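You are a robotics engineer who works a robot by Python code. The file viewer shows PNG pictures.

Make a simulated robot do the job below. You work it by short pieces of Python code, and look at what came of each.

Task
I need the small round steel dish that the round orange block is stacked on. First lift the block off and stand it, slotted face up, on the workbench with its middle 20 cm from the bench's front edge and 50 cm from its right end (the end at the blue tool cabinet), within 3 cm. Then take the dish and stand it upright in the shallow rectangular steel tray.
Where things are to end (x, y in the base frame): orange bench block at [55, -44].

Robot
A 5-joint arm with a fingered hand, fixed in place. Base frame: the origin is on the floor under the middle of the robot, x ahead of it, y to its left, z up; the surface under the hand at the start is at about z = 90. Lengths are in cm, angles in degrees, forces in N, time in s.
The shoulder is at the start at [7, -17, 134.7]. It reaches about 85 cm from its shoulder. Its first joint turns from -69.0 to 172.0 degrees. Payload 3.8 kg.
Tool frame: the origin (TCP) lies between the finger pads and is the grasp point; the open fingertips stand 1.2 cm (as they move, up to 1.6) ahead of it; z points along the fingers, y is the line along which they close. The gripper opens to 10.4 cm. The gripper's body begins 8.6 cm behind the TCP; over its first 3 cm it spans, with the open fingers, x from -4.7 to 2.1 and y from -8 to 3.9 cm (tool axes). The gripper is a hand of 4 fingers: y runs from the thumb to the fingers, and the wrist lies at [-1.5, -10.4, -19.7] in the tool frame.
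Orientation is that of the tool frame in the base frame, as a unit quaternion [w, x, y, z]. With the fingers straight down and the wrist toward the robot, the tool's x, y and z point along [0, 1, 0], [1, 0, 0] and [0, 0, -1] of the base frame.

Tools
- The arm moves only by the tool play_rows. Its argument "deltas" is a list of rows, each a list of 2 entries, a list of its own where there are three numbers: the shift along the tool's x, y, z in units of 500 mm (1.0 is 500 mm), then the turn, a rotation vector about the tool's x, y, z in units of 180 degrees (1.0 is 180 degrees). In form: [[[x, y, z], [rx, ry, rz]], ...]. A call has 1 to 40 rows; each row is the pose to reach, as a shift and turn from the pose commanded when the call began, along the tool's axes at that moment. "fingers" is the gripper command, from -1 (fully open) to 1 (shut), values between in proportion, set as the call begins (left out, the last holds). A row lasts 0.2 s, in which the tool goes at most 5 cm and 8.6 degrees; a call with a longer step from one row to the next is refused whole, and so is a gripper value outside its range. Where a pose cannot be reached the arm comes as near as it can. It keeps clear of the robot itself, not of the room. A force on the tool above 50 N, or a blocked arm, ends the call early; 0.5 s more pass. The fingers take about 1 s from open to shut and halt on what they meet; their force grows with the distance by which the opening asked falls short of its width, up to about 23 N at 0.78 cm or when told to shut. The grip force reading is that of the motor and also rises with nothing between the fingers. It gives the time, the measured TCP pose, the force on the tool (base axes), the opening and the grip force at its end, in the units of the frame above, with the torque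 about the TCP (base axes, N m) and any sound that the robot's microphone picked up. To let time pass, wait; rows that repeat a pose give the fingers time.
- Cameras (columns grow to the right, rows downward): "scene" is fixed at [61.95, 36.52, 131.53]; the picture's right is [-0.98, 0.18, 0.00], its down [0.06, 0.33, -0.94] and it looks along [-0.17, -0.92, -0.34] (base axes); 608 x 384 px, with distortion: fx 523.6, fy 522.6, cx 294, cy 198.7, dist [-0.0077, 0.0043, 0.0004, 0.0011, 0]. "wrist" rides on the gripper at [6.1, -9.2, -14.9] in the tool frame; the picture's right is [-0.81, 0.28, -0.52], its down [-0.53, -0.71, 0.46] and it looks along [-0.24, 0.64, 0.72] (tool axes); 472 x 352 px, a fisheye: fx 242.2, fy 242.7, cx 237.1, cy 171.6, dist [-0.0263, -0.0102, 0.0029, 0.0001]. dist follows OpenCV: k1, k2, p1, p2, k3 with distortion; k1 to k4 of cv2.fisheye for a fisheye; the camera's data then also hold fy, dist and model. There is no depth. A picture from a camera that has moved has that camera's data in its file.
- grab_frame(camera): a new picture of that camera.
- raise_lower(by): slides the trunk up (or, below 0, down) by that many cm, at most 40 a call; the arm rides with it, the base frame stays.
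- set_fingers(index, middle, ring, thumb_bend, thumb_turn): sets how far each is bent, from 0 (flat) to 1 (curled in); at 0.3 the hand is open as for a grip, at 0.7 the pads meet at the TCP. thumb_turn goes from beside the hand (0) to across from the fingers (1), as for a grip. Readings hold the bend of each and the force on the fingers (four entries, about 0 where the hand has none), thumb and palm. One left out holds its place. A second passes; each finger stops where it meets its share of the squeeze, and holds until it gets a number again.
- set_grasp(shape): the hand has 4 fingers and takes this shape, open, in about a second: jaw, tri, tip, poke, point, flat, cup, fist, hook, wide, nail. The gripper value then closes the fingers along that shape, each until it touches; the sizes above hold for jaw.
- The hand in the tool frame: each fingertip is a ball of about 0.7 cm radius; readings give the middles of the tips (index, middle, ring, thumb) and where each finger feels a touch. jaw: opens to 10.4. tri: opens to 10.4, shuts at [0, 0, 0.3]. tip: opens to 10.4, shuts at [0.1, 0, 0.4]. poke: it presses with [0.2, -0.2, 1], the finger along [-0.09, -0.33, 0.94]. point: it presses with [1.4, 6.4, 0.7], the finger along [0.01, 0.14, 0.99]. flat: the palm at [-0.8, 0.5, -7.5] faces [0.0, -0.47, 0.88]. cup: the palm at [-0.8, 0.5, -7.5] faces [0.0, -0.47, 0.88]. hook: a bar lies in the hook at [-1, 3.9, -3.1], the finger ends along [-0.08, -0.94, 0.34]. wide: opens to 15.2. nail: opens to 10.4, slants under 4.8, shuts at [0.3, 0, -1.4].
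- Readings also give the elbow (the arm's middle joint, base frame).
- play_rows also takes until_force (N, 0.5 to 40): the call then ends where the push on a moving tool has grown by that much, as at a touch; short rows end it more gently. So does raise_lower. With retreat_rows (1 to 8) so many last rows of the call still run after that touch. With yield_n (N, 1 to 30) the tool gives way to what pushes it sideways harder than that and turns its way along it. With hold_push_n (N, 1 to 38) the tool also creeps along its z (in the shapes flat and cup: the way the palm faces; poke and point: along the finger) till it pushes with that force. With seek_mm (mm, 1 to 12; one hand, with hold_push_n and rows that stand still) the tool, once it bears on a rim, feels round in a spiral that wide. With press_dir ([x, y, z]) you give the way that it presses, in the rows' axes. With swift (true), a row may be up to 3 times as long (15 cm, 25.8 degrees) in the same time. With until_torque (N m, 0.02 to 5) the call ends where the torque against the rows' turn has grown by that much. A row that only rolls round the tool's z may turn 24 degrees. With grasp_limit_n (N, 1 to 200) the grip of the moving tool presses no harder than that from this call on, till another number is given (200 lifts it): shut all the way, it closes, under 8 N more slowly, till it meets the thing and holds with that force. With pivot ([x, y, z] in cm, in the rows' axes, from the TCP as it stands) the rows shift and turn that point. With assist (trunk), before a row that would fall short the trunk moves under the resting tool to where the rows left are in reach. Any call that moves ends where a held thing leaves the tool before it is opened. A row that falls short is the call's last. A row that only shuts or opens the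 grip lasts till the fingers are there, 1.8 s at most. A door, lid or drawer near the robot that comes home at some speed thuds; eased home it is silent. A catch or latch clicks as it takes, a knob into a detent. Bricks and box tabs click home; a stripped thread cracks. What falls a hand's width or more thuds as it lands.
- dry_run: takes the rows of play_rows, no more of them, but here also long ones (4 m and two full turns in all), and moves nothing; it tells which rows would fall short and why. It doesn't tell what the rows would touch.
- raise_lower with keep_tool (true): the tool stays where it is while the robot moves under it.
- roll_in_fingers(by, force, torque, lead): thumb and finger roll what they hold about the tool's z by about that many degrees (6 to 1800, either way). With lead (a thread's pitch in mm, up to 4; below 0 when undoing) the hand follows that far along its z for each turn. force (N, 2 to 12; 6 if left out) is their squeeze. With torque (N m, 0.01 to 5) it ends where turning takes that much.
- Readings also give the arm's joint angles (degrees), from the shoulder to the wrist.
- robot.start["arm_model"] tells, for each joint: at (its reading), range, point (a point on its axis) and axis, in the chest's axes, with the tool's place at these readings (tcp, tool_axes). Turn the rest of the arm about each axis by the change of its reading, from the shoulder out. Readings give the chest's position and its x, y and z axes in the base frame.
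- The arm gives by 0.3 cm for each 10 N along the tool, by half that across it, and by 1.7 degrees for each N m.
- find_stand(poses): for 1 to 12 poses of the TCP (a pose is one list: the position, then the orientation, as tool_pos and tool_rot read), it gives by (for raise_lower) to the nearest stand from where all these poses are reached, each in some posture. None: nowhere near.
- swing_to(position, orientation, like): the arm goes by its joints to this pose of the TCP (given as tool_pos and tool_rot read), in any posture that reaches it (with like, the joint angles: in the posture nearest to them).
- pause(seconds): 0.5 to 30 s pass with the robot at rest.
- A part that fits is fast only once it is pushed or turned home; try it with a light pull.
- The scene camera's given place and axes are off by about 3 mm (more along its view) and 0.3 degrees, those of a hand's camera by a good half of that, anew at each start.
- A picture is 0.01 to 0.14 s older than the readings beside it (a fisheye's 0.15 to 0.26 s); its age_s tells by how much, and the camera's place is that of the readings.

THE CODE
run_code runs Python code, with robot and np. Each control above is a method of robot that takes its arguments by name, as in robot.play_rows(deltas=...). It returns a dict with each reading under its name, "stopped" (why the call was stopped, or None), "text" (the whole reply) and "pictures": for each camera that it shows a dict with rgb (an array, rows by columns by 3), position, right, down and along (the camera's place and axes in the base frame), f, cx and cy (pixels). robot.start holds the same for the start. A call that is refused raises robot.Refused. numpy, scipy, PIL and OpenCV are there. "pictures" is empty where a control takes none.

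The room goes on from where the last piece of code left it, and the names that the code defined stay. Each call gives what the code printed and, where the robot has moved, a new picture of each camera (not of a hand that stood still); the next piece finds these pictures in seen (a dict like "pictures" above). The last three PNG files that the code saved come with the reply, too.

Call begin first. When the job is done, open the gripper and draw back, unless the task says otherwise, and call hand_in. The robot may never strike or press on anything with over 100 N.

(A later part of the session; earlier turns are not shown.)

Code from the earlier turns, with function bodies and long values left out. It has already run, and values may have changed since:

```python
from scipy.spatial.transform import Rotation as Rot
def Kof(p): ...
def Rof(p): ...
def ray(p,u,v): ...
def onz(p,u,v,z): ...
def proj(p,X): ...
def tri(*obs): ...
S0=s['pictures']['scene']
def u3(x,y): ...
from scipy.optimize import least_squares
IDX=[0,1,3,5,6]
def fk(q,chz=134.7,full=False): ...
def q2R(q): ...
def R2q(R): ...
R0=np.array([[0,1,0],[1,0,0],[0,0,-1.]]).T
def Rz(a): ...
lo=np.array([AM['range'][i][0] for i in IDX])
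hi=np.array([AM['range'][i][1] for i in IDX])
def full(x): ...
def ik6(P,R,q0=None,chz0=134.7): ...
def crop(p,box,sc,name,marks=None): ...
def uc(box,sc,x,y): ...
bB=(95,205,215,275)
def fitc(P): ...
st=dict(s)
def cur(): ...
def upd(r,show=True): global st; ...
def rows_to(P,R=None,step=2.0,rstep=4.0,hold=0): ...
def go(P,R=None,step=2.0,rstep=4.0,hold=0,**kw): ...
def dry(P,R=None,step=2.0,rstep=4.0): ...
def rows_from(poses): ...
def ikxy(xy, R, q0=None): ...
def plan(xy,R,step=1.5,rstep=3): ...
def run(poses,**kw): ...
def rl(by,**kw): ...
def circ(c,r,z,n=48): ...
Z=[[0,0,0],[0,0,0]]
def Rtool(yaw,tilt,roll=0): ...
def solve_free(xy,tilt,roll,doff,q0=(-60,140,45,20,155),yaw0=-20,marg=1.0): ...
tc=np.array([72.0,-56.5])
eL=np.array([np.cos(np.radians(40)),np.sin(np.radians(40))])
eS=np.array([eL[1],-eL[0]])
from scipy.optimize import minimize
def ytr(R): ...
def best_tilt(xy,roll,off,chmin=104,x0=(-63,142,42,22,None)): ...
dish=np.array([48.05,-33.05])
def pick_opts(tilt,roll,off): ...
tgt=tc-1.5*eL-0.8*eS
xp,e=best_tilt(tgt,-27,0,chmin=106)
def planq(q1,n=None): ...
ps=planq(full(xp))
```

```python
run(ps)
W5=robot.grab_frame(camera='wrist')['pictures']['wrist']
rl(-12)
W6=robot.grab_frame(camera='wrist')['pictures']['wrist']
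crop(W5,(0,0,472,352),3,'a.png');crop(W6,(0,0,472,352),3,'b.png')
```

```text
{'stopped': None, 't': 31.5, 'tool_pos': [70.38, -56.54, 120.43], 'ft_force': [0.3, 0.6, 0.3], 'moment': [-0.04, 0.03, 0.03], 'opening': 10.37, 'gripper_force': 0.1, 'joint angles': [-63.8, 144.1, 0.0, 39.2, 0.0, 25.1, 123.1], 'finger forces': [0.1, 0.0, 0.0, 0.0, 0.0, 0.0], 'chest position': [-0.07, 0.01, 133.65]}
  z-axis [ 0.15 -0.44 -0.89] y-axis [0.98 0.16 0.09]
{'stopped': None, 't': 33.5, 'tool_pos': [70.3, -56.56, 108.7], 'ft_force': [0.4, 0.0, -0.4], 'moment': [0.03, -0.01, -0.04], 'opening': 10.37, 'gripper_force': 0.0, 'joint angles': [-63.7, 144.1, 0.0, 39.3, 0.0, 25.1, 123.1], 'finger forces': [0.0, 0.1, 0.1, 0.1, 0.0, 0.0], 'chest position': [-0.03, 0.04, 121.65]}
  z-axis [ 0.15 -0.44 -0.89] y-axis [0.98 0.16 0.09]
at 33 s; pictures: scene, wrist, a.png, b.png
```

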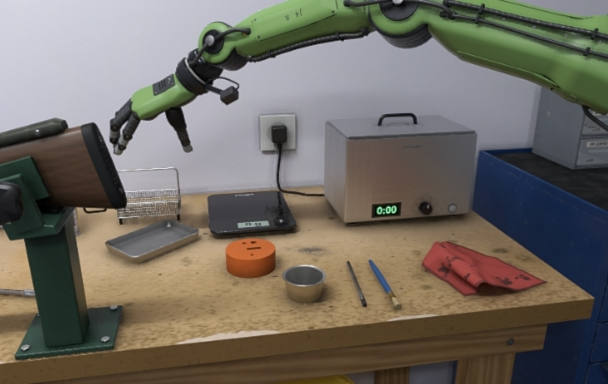

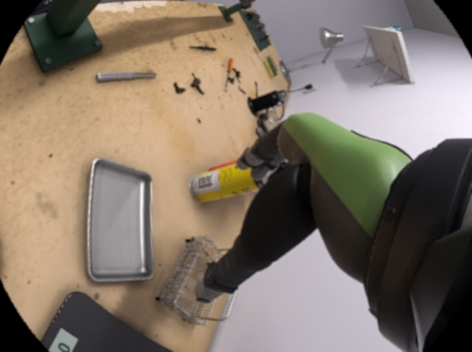

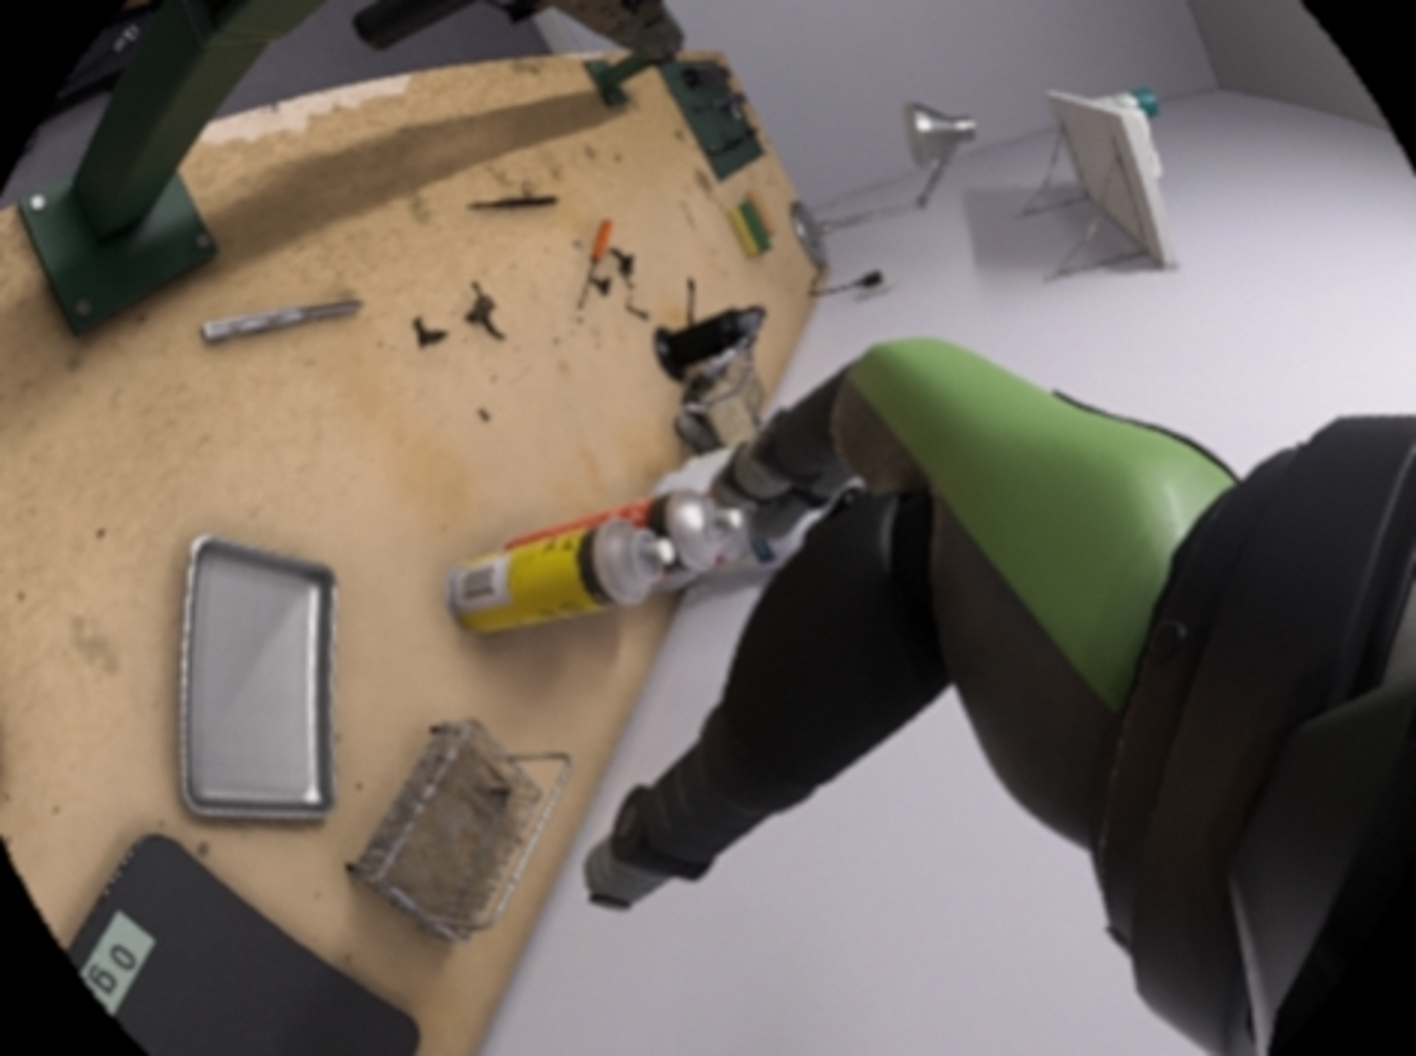

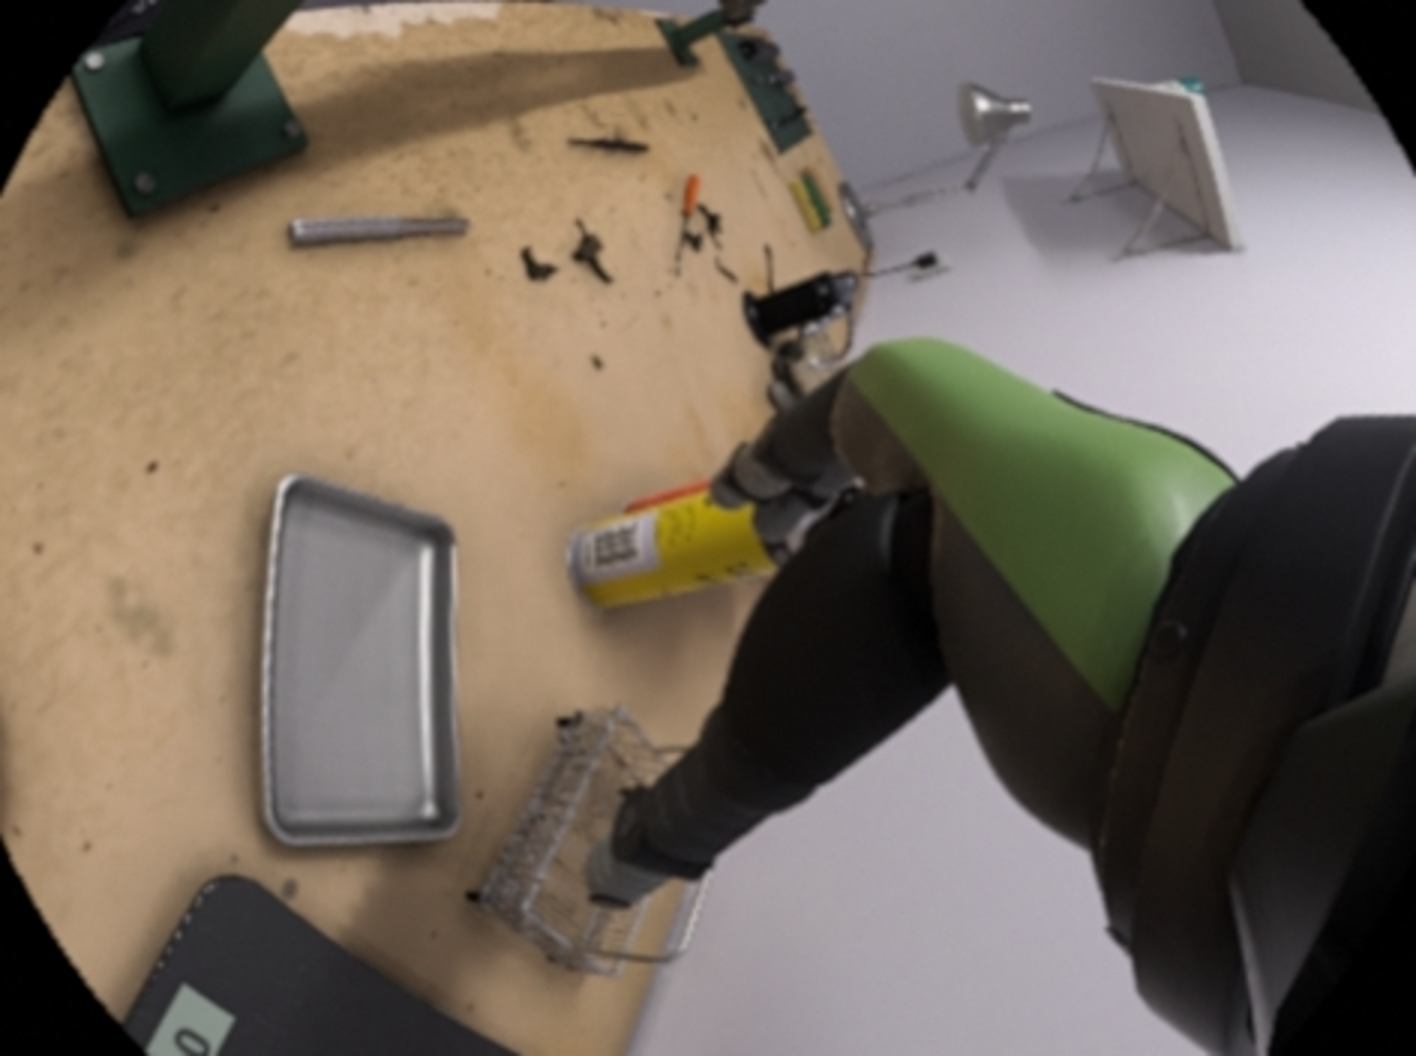

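```python
S6=seen['scene']
# edge points: side 0 near-long(-eS), 1 far-long(+eS), 2 short(+eL), 3 short(-eL)
obs=[]
for side,pts in enumerate([[(273,510),(262,640),(262,780)],[(456,560),(459,690),(460,800)],[(320,479),(380,497),(430,513)],[(310,846),(370,845),(425,841)]]):
    obs+=[(side,ray(W6,*u3(*p))) for p in pts]
for side,pts in enumerate([[(187,570),(179,670),(181,770)],[(336,590),(336,690),(335,790)],[(230,539),(275,553),(315,563)],[(215,818),(265,820),(310,820)]]):
    obs+=[(side,ray(W5,*u3(*p))) for p in pts]
for side,pts in enumerate([[(480,500),(700,410),(980,295)],[(200,332),(450,235),(680,155)],[(140,408),(250,462),(340,508)],[(820,165),(900,195),(990,232)]]):
    for p in pts:
        o,d=ray(S0,*uc(bB,10,*p)); obs.append((side,(o+np.array([.5,.1,0]),d)))
def res(x):
    c=x[:2];a=x[2];L,Wd,z=x[3:];el=np.array([np.cos(a),np.sin(a)]);es=np.array([el[1],-el[0]]);r=[]
    for side,(o,d) in obs:
        p=(o+d*(z-o[2])/d[2])[:2]-c
        r.append([-p@es-Wd/2,p@es-Wd/2,p@el-L/2,-p@el-L/2][side])
    return r
f=least_squares(res,[72,-56.5,.7,15,10,91.6]);print(f.x,np.degrees(f.x[2]),f.fun)
r=robot.set_grasp(shape='tri');upd(r);print(r['fingertips'],r['bend'])
r=robot.play_rows(deltas=[Z]*4,fingers=-0.25);upd(r);print(r['fingertips'],r['bend'])
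p=robot.grab_frame(camera='scene')['pictures']['scene'];crop(p,(90,40,260,170),6,'a.png')
```

```text
[ 71.9  -56.28   0.7   15.05  10.05  91.66] 39.96059627591427 [ 0.06  0.11  0.12 -0.15  0.   -0.24 -0.08 -0.04 -0.07 -0.03  0.03  0.01 -0.01  0.05 -0.07 -0.07  0.1  -0.16  0.   -0.15 -0.16  0.06  0.09  0.07
 -0.01 -0.07 -0.17 -0.01  0.31  0.22  0.13  0.15  0.21 -0.05 -0.04 -0.13]
{'stopped': None, 't': 34.4, 'tool_pos': [70.3, -56.58, 108.47], 'ft_force': [0.8, 0.0, 0.4], 'moment': [-0.01, 0.04, 0.0], 'opening': 9.61, 'gripper_force': 0.1, 'joint angles': [-63.7, 144.1, 0.0, 39.4, 0.0, 25.0, 123.1], 'finger forces': [0.0, 0.1, 0.0, 0.1, 0.0, 0.0], 'chest position': [-0.0, 0.01, 121.64]}
  z-axis [ 0.15 -0.44 -0.89] y-axis [0.98 0.16 0.09]
[[0.95, 5.79, 0.25], [-0.96, 5.88, 0.33], [-2.51, -0.68, -5.18], [-0.04, -5.9, 0.06]] [0.3, 0.3, 0.93, 0.35, 0.97]
{'stopped': None, 't': 35.9, 'tool_pos': [70.3, -56.57, 108.47], 'ft_force': [0.1, -0.1, 0.7], 'moment': [-0.02, 0.02, 0.02], 'opening': 6.49, 'gripper_force': 0.1, 'joint angles': [-63.7, 144.1, 0.0, 39.4, 0.0, 25.0, 123.1], 'finger forces': [0.0, 0.0, 0.0, 0.0, 0.1, 0.0], 'chest position': [-0.0, 0.01, 121.64]}
  z-axis [ 0.15 -0.44 -0.89] y-axis [0.98 0.16 0.09]
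[[0.87, 4.02, 0.32], [-0.92, 4.0, 0.41], [-2.49, -0.71, -5.5], [-0.01, -4.0, 0.28]] [0.45, 0.45, 0.95, 0.45, 0.99]
at 36 s; pictures: scene, wrist, a.png
```

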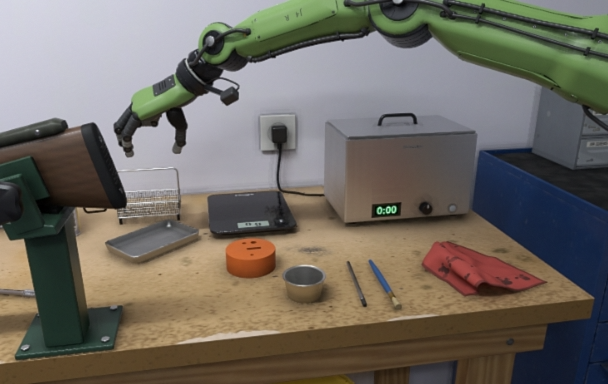

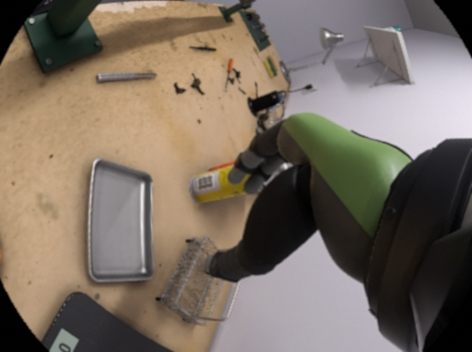

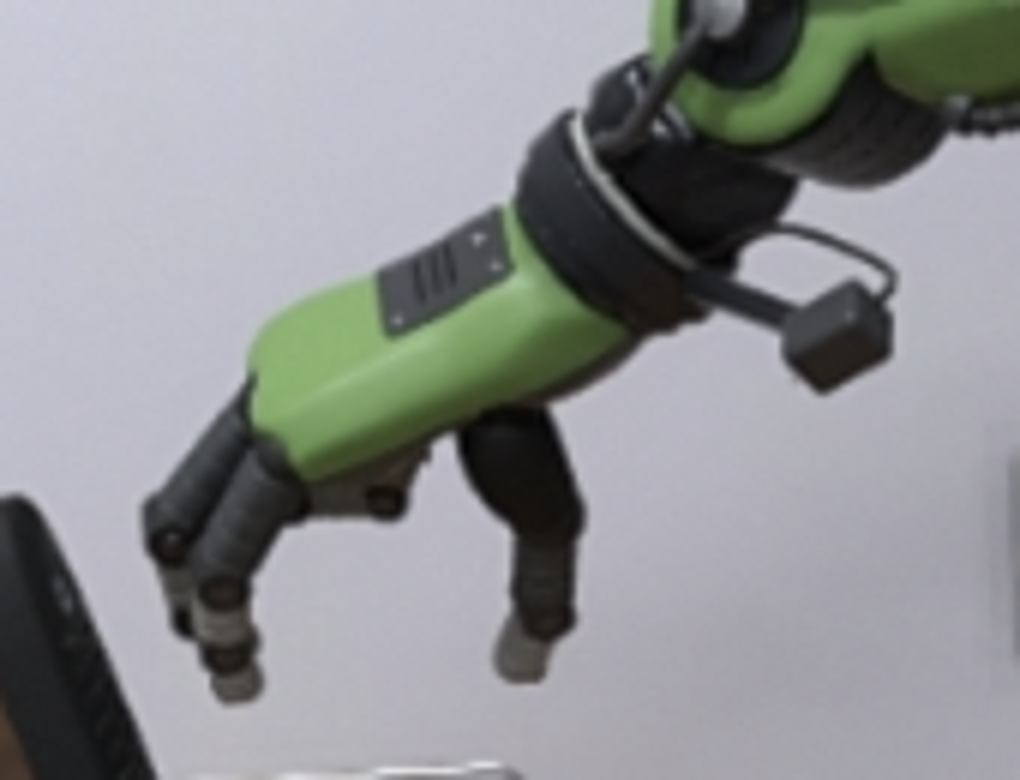

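```python
tc=np.array([71.9,-56.3])
qplace=full(xp); Pp,Rp=fk(qplace,0); yp,TILT,ROLL=ytr(Rp); print(Pp,yp,TILT,ROLL)
def side(yaw): return np.array([-np.sin(np.radians(yaw)),np.cos(np.radians(yaw))])
dc=Pp[:2]+0.2*side(yp); print('dish would be',dc,'in tray',(dc-tc)@eL,(dc-tc)@eS)
for yaw in [20,25,30,35,40,50,60]:
    R=Rtool(yaw,TILT,ROLL); xy=dish-0.2*side(yaw)
    q,e=ikxy(xy,R,[-50,130,0,115,0,-20,120]); ch=92.2-fk(q,0)[0][2]; P,R,pts=fk(q,ch,True)
    print(yaw,round(e,2),q[IDX].round(0),'chest',round(ch,1),'elbow',pts[3],'wrist',pts[5],'cam',P+R@[6.1,-9.2,-14.9])
print('place',[p for p in fk(qplace,92.3-Pp[2],True)[2]][3::2],92.3-Pp[2])
def proj_tr(q,tilt,roll):
    x0=q[IDX]
    r=least_squares(lambda x:np.r_[(x-x0)*0.02,ytr(fk(full(x),0)[1])[1:]-[tilt,roll]],np.clip(x0,lo+1.1,hi-1.1),bounds=(lo+1,hi-1)); return full(r.x)
def planq_level(q1,dq=2.5):
    P0,Rc=cur(); chz=st['chest position'][2]; q0=np.array(st['joint angles'])
    Pm,Rm=fk(q0,chz); dP=P0-Pm; a0=ytr(Rm); a1=ytr(fk(q1,0)[1])
    n=int(max(2,np.ceil(np.abs(q1-q0).max()/dq))); poses=[]
    for k in range(1,n+1):
        a=a0+(a1-a0)*k/n
        P,R=fk(proj_tr(q0+(q1-q0)*k/n,a[1],a[2]),chz); poses.append((P+dP*(1-k/n),R))
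    return poses
YAW=35
Rpick=Rtool(YAW,TILT,ROLL);xypick=dish-0.2*side(YAW)
qpick,e=ikxy(xypick,Rpick,[-50,130,0,115,0,-20,120])
ps=planq_level(qpick)
print(np.array([np.r_[p[0],ytr(p[1])] for p in ps]))
print(robot.dry_run(deltas=rows_from(ps))['text'])
```

```text
[ 70.31 -56.59 -13.2 ] 8.89970680062064 5.1905728247584815 -26.999999785477215
dish would be [ 70.28 -56.39] in tray -1.3000234850819044 -0.9762819080446457
20 0.0 [-47. 133. 130. -49. 103.] chest 120.6 elbow [ 26.16 -41.73 134.21] wrist [ 34.25 -30.21 109.43] cam [ 34.44 -25.23 101.83]
25 0.0 [-43. 127. 130. -43.  93.] chest 119.6 elbow [ 23.25 -44.   132.62] wrist [ 34.06 -31.42 109.43] cam [ 33.81 -26.45 101.83]
30 0.0 [-40. 122. 129. -38.  85.] chest 119.3 elbow [ 20.99 -45.72 131.18] wrist [ 33.97 -32.66 109.43] cam [ 33.29 -27.71 101.83]
35 0.0 [-38. 118. 127. -32.  77.] chest 119.4 elbow [ 19.25 -47.   130.01] wrist [ 33.99 -33.89 109.43] cam [ 32.88 -29.02 101.83]
40 0.0 [-37. 114. 125. -26.  71.] chest 119.8 elbow [ 17.97 -47.88 129.15] wrist [ 34.12 -35.12 109.43] cam [ 32.59 -30.36 101.83]
50 0.0 [-37. 110. 121. -14.  60.] chest 120.5 elbow [ 16.51 -48.81 128.26] wrist [ 34.69 -37.51 109.43] cam [ 32.36 -33.08 101.83]
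60 0.0 [-37. 109. 116.  -1.  53.] chest 120.8 elbow [ 16.15 -49.02 128.04] wrist [ 35.67 -39.78 109.43] cam [ 32.6  -35.81 101.83]
place [array([ 33.07, -36.89, 114.91]), array([ 57.29, -50.93, 109.53])] 105.49999994511222
[[ 69.78 -56.79 107.91   9.36   5.2  -27.12]
 [ 69.25 -56.95 107.33   9.57   5.2  -27.12]
 [ 68.72 -57.05 106.76   9.81   5.2  -27.11]
 [ 68.19 -57.09 106.17  10.09   5.2  -27.11]
 [ 67.66 -57.08 105.59  10.39   5.2  -27.11]
 [ 67.12 -57.   105.    10.72   5.2  -27.1 ]
 [ 66.58 -56.87 104.42  11.09   5.2  -27.1 ]
 [ 66.05 -56.68 103.84  11.48   5.2  -27.1 ]
 [ 65.51 -56.43 103.26  11.91   5.2  -27.09]
 [ 64.97 -56.13 102.69  12.37   5.2  -27.09]
 [ 64.43 -55.77 102.12  12.86   5.2  -27.09]
 [ 63.89 -55.35 101.57  13.37   5.2  -27.08]
 [ 63.35 -54.88 101.02  13.92   5.2  -27.08]
 [ 62.8  -54.36 100.49  14.51   5.2  -27.08]
 [ 62.26 -53.78  99.97  15.12   5.2  -27.07]
 [ 61.71 -53.16  99.47  15.76   5.19 -27.07]
 [ 61.15 -52.49  98.98  16.44   5.19 -27.07]
 [ 60.59 -51.76  98.51  17.15   5.19 -27.06]
 [ 60.03 -51.    98.07  17.88   5.19 -27.06]
 [ 59.45 -50.18  97.64  18.65   5.19 -27.05]
 [ 58.87 -49.33  97.23  19.46   5.19 -27.05]
 [ 58.28 -48.44  96.85  20.29   5.19 -27.05]
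 [ 57.68 -47.51  96.5   21.15   5.19 -27.04]
 [ 57.06 -46.54  96.17  22.05   5.19 -27.04]
 [ 56.43 -45.54  95.86  22.98   5.19 -27.04]
 [ 55.78 -44.51  95.58  23.93   5.19 -27.03]
 [ 55.12 -43.45  95.33  24.92   5.19 -27.03]
 [ 54.44 -42.37  95.11  25.94   5.19 -27.03]
 [ 53.74 -41.26  94.92  26.98   5.19 -27.02]
 [ 53.01 -40.14  94.76  28.06   5.19 -27.02]
 [ 52.27 -39.    94.63  29.16   5.19 -27.02]
 [ 51.5  -37.86  94.53  30.28   5.19 -27.01]
 [ 50.7  -36.7   94.46  31.43   5.19 -27.01]
 [ 49.88 -35.54  94.42  32.6    5.19 -27.01]
 [ 49.04 -34.37  94.41  33.79   5.19 -27.  ]
 [ 48.16 -33.21  94.43  35.     5.19 -27.  ]]
every row is in reach
fingertips at the last pose, as now bent (base frame): [[51.2, -30.2, 94.1], [52.1, -31.6, 94.9], [47.1, -33.6, 100.4], [45.1, -35.4, 93.9]]
at 36 s; pictures: scene, wrist
```

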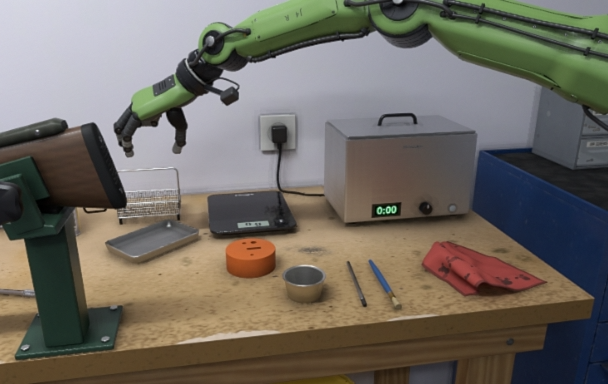

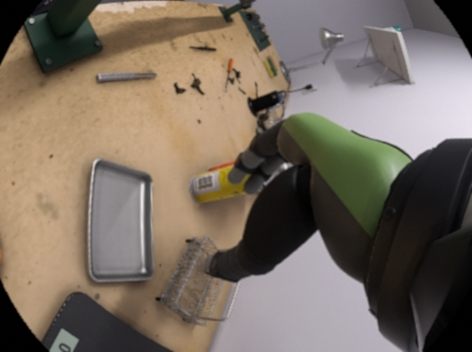

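```python
rl(9)
ps=planq_level(qpick)
assert min(p[0][2] for p in ps)>102
run(ps,fingers=-0.85)
print(st['fingertips'])
W7=robot.grab_frame(camera='wrist')['pictures']['wrist']
crop(W7,(0,100,330,352),4,'a.png',np.vstack([proj(W7,circ(dish,3.27,93.35,24)),proj(W7,circ(dish,2.31,90.1,16))]))
```

```text
{'stopped': None, 't': 37.6, 'tool_pos': [70.28, -56.61, 117.4], 'ft_force': [-0.3, -0.1, -0.3], 'moment': [0.0, 0.03, 0.01], 'opening': 6.49, 'gripper_force': 0.0, 'joint angles': [-63.7, 144.1, 0.0, 39.2, 0.0, 25.2, 123.1], 'finger forces': [0.1, 0.0, 0.0, 0.1, 0.0, 0.1], 'chest position': [0.12, -0.03, 130.6]}
  z-axis [ 0.15 -0.44 -0.89] y-axis [0.98 0.16 0.09]
{'stopped': None, 't': 45.3, 'tool_pos': [48.3, -33.09, 103.57], 'ft_force': [0.6, 0.1, -0.3], 'moment': [-0.01, 0.03, -0.02], 'opening': 9.62, 'gripper_force': 0.0, 'joint angles': [-38.7, 119.0, 0.0, 127.2, 0.0, -31.6, 78.3], 'finger forces': [0.1, 0.0, 0.0, 0.1, 0.1, 0.0], 'chest position': [-0.06, -0.09, 130.76]}
  z-axis [ 0.32 -0.33 -0.89] y-axis [0.82 0.57 0.09]
[[0.91, 5.5, 0.43], [-0.91, 5.47, 0.43], [-2.49, -0.71, -5.5], [0.02, -5.56, 0.36]]
at 45 s; pictures: scene, wrist, a.png
```

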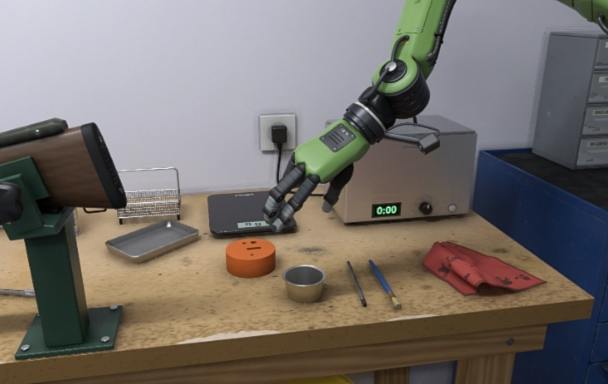

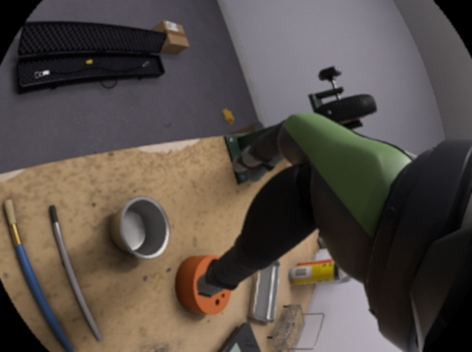

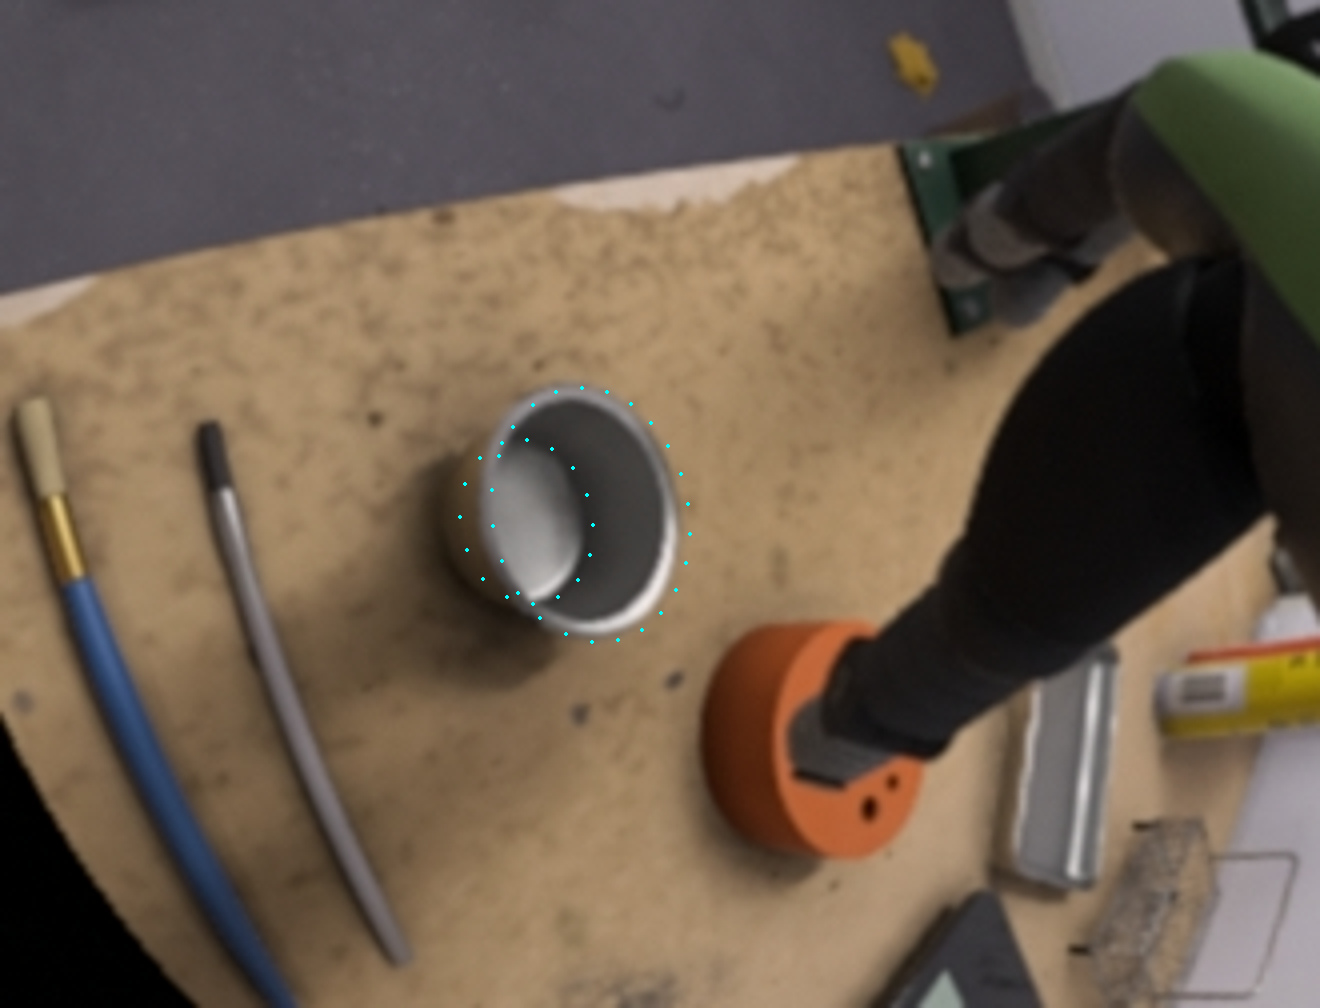

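```python
bG=(0,100,330,352)
print(fitc([onz(W7,*uc(bG,4,*p),93.35) for p in [(570,383),(630,410),(668,470),(680,540),(655,605),(595,636),(535,612),(495,560),(480,490),(510,412)]]))
dish=np.array([47.95,-33.0])
run(plan(dish-0.2*side(YAW),Rpick))
rl(96.0-st['tool_pos'][2])
rl(92.25-st['tool_pos'][2],until_force=3)
P,R=cur();print(np.array(st['fingertips'])@R.T+P)
W8=robot.grab_frame(camera='wrist')['pictures']['wrist']
crop(W8,(120,120,330,330),5,'a.png',np.vstack([proj(W8,circ(dish,3.27,93.35,24)),proj(W8,np.array(st['fingertips'])@R.T+P)]))
p=robot.grab_frame(camera='scene')['pictures']['scene'];crop(p,(230,190,380,330),6,'b.png')
```

```text
(array([ 47.78, -32.82,   3.21]), np.float64(0.0807209065922394))
plan n 1 err 0.0 dz -0.11 z [103.4] q [-38.5  117.72   0.   127.54   0.   -32.11  76.97]
{'stopped': None, 't': 46.1, 'tool_pos': [48.09, -33.11, 103.4], 'ft_force': [0.0, -0.1, -0.5], 'moment': [0.01, -0.03, -0.02], 'opening': 9.62, 'gripper_force': 0.1, 'joint angles': [-38.4, 117.1, 0.0, 127.7, 0.0, -32.4, 76.5], 'finger forces': [0.0, 0.0, 0.0, 0.0, 0.1, 0.0], 'chest position': [0.01, 0.01, 130.7]}
  z-axis [ 0.33 -0.33 -0.89] y-axis [0.82 0.57 0.1 ]
{'stopped': None, 't': 47.5, 'tool_pos': [48.0, -33.08, 96.05], 'ft_force': [0.3, 0.5, 0.6], 'moment': [0.0, 0.02, 0.01], 'opening': 9.62, 'gripper_force': 0.1, 'joint angles': [-38.3, 117.3, 0.0, 127.9, 0.0, -32.5, 76.6], 'finger forces': [0.0, 0.0, 0.0, 0.1, 0.0, 0.0], 'chest position': [-0.03, 0.06, 123.23]}
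  z-axis [ 0.33 -0.33 -0.89] y-axis [0.82 0.57 0.09]
{'stopped': None, 't': 50.6, 'tool_pos': [48.03, -33.2, 92.19], 'ft_force': [0.5, -0.5, 0.3], 'moment': [-0.03, 0.01, 0.02], 'opening': 9.62, 'gripper_force': 0.0, 'joint angles': [-38.4, 117.2, 0.0, 127.7, 0.0, -32.3, 76.5], 'finger forces': [0.0, 0.0, 0.1, 0.1, 0.0, 0.0], 'chest position': [0.0, -0.02, 119.51]}
  z-axis [ 0.33 -0.32 -0.89] y-axis [0.82 0.57 0.09]
[[ 52.22 -29.51  91.9 ]
 [ 53.07 -30.9   92.72]
 [ 46.84 -33.7   98.13]
 [ 43.6  -36.48  91.35]]
at 51 s; pictures: scene, wrist, a.png, b.png
```

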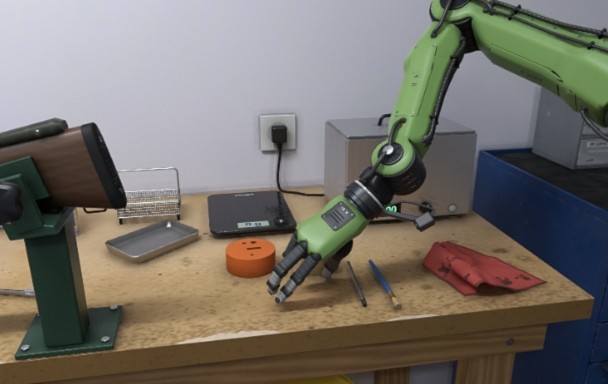

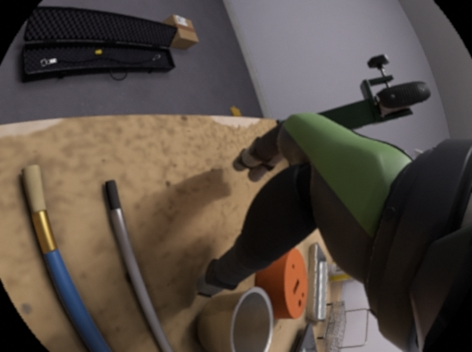

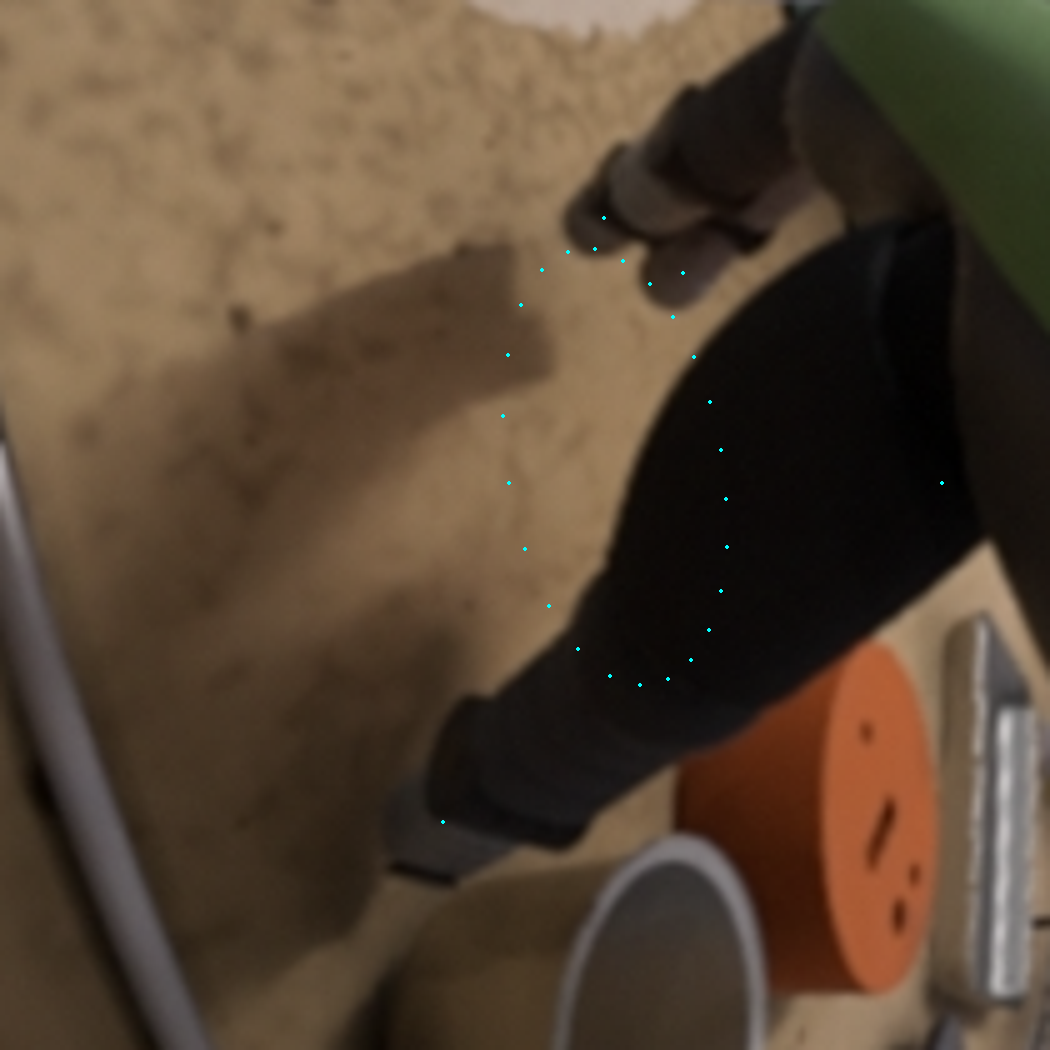

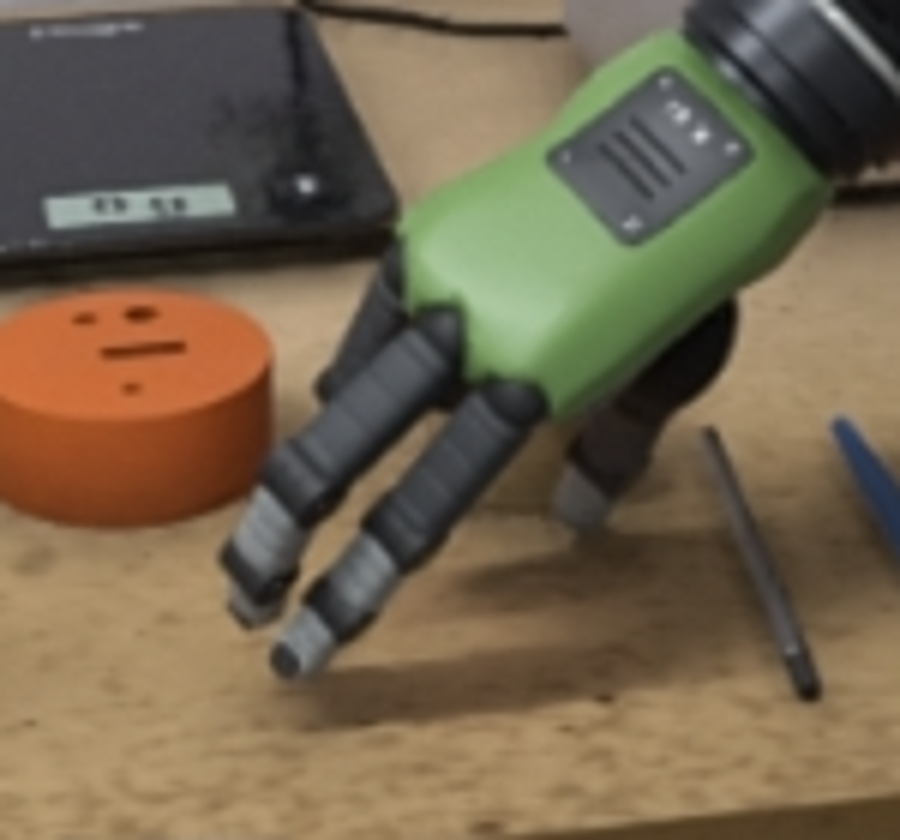

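```python
print(st['text'])
bH=(170,260,320,352)
crop(W8,bH,8,'a.png')
b8=(120,120,330,330)
print(fitc([onz(W8,*uc(b8,5,*p),93.35) for p in [(555,1030),(565,960),(600,890),(640,850),(680,833),(720,850),(750,905),(765,980),(768,1040)]]))
```

```text
t: 50.6
tool_pos: [48.03, -33.2, 92.19]
tool_rot: [0.227, 0.458, 0.857, -0.068]
ft_force: [0.5, -0.5, 0.3]
moment: [-0.03, 0.01, 0.02]
opening: 9.62
gripper_force: 0.0
shape: tri
bend: [0.32, 0.33, 0.95, 0.34, 0.98]
finger forces: [0.0, 0.0, 0.1, 0.1, 0.0, 0.0]
fingertips: [[0.91, 5.5, 0.43], [-0.91, 5.47, 0.43], [-2.49, -0.71, -5.5], [0.02, -5.56, 0.36]]
joint angles: [-38.4, 117.2, 0.0, 127.7, 0.0, -32.3, 76.5]
elbow: [19.15, -47.19, 129.94]
trunk travel left (down, up): [-64.7, 29.3]
chest position: [0.0, -0.02, 119.51]
chest axes: [[1.0, 0.0, -0.0001], [0.0, 1.0, 0.0002], [0.0001, -0.0002, 1.0]]
(array([ 44.11, -41.02,   3.36]), np.float64(0.07474503501815422))
at 51 s; pictures: a.png
```

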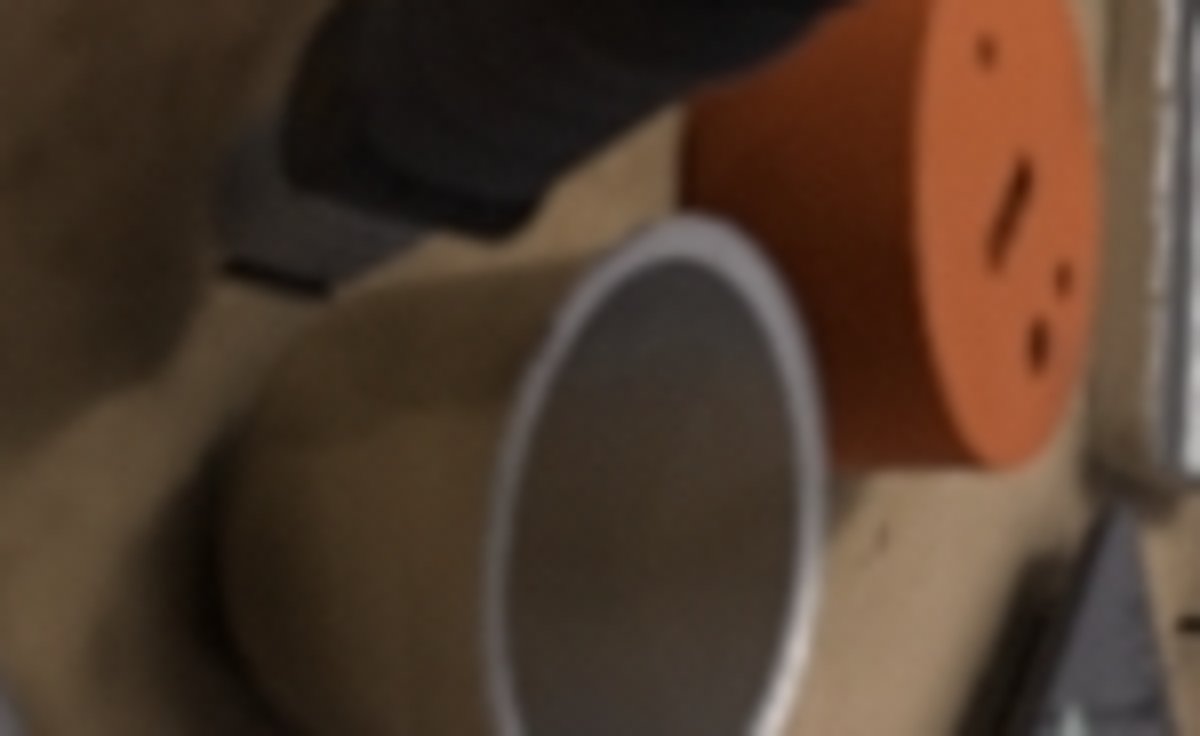

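```python
upd(robot.play_rows(deltas=[Z]*3,fingers=-0.2))
rl(11)
W9=robot.grab_frame(camera='wrist')['pictures']['wrist'];S9=robot.grab_frame(camera='scene')['pictures']['scene']
crop(W9,bG,4,'a.png',proj(W9,circ((44.1,-41.0),3.27,93.35,24)))
crop(S9,(215,210,415,330),6,'b.png')
```

```text
{'stopped': None, 't': 52.2, 'tool_pos': [48.02, -33.21, 92.17], 'ft_force': [-0.2, -0.2, -0.2], 'moment': [0.03, 0.02, -0.01], 'opening': 6.31, 'gripper_force': 0.0, 'joint angles': [-38.5, 117.1, 0.0, 127.7, 0.0, -32.3, 76.4], 'finger forces': [0.0, 0.0, 0.0, 0.0, 0.0, 0.0], 'chest position': [-0.01, -0.02, 119.51]}
  z-axis [ 0.33 -0.32 -0.89] y-axis [0.82 0.57 0.09]
{'stopped': None, 't': 54.0, 'tool_pos': [47.97, -33.26, 103.18], 'ft_force': [0.1, 0.4, -0.5], 'moment': [0.03, 0.02, 0.01], 'opening': 6.31, 'gripper_force': 0.1, 'joint angles': [-38.4, 116.9, 0.0, 127.8, 0.0, -32.4, 76.3], 'finger forces': [0.1, 0.1, 0.0, 0.0, 0.1, 0.0], 'chest position': [0.0, -0.14, 130.58]}
  z-axis [ 0.33 -0.33 -0.89] y-axis [0.82 0.57 0.09]
at 54 s; pictures: scene, wrist, a.png, b.png
```

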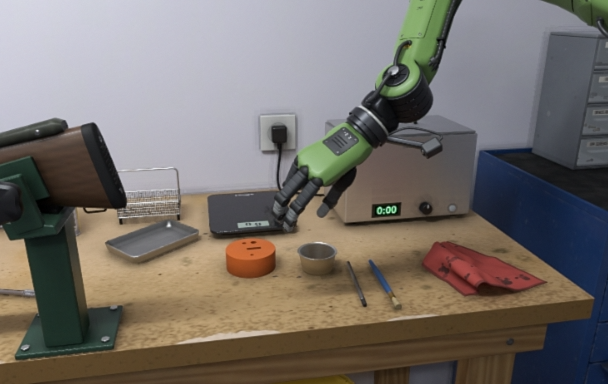

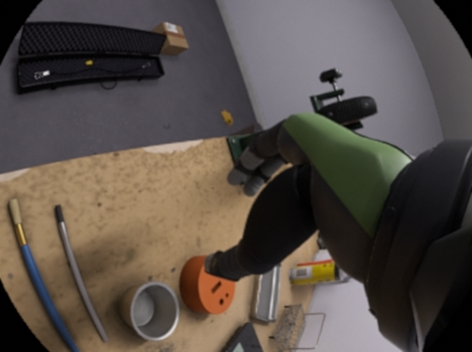

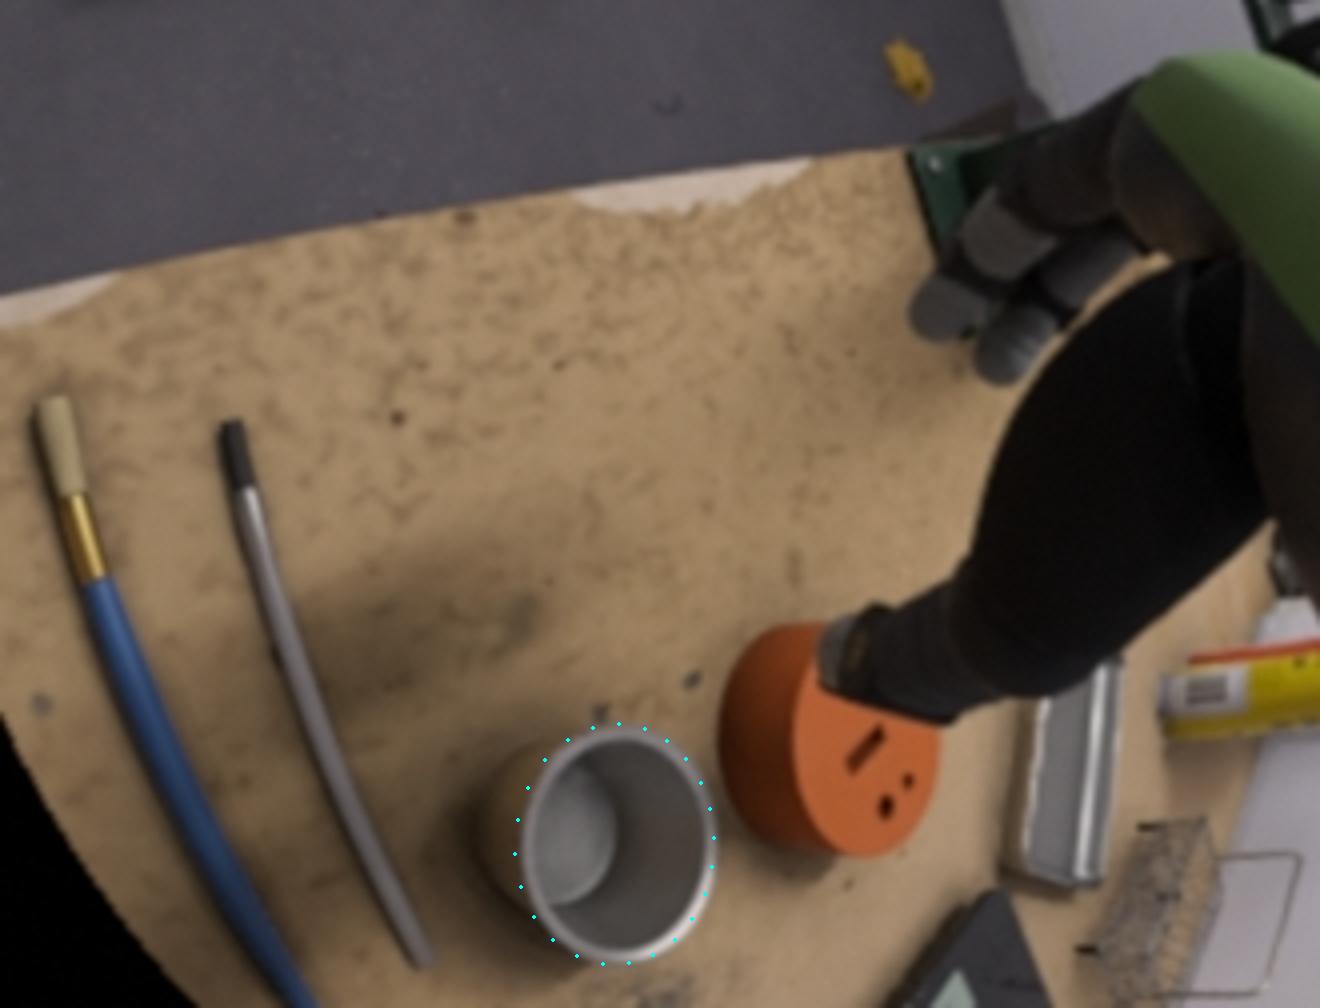

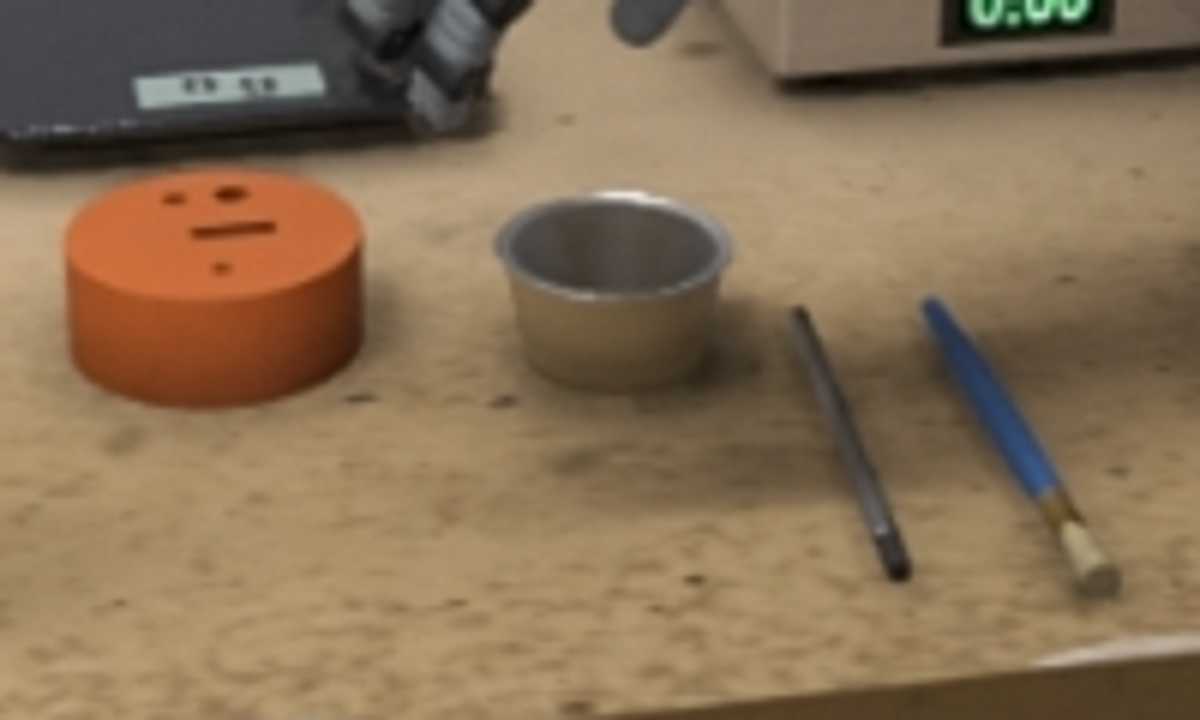

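```python
print(fitc([onz(W9,*uc(bG,4,*p),93.35) for p in [(622,724),(680,748),(712,800),(717,850),(695,920),(660,952),(615,963),(560,940),(528,890),(522,840),(540,775),(580,735)]]))
bI=(215,210,415,330)
print('scene',fitc([onz(S9,*uc(bI,6,*p),93.4) for p in [(495,246),(530,205),(620,188),(700,208),(735,245),(700,284),(615,302),(530,285)]]))
dish=np.array([44.3,-41.15])
for yaw in [25,30,35,40,45]:
    R=Rtool(yaw,TILT,ROLL); xy=dish-0.2*side(yaw)
    q,e=ikxy(xy,R); ch=92.2-fk(q,0)[0][2]; P,R,pts=fk(q,ch,True)
    print(yaw,round(e,2),q[IDX].round(0),'chest',round(ch,1),'elbow',pts[3],'wrist',pts[5],'cam',P+R@[6.1,-9.2,-14.9],'thumb',P+R@[0,-5.3,.3])
YAW=35;Rpick=Rtool(YAW,TILT,ROLL)
ps=plan(dish-0.2*side(YAW),Rpick,step=1.0)
print(robot.dry_run(deltas=rows_from(ps))['text'])
```

```text
(array([ 44.25, -41.07,   3.26]), np.float64(0.025413547042160367))
scene (array([ 43.56, -41.38,   3.51]), np.float64(0.22699148022046378))
25 0.0 [-41.  95. 119. -32.  61.] chest 127.1 elbow [ 11.29 -50.8  127.41] wrist [ 30.31 -39.52 109.43] cam [ 30.06 -34.55 101.83] thumb [ 39.68 -43.68  91.45]
30 0.0 [-41.  93. 117. -26.  55.] chest 127.9 elbow [ 10.39 -50.9  127.22] wrist [ 30.22 -40.75 109.43] cam [ 29.54 -35.81 101.83] thumb [ 39.92 -44.07  91.45]
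35 0.0 [-41.  92. 114. -19.  51.] chest 128.5 elbow [  9.95 -50.93 127.35] wrist [ 30.24 -41.99 109.43] cam [ 29.13 -37.12 101.83] thumb [ 40.19 -44.44  91.45]
40 0.0 [-41.  91. 112. -13.  47.] chest 128.9 elbow [  9.85 -50.93 127.65] wrist [ 30.36 -43.22 109.43] cam [ 28.84 -38.46 101.83] thumb [ 40.49 -44.78  91.45]
45 0.0 [-42.  92. 109.  -7.  44.] chest 129.2 elbow [  9.99 -50.92 128.02] wrist [ 30.6  -44.43 109.43] cam [ 28.66 -39.82 101.83] thumb [ 40.82 -45.1   91.45]
plan n 9 err 0.0 dz -0.05 z [102.17 101.16 100.13  99.1   98.08  97.08  96.1   95.14  94.22] q [-40.89  91.71   0.   114.27   0.   -19.46  50.85]
every row is in reach
fingertips at the last pose, as now bent (base frame): [[47.3, -38.4, 93.8], [48.1, -39.8, 94.6], [43.3, -41.6, 100.2], [41.4, -43.5, 93.6]]
at 54 s; pictures: scene, wrist
```

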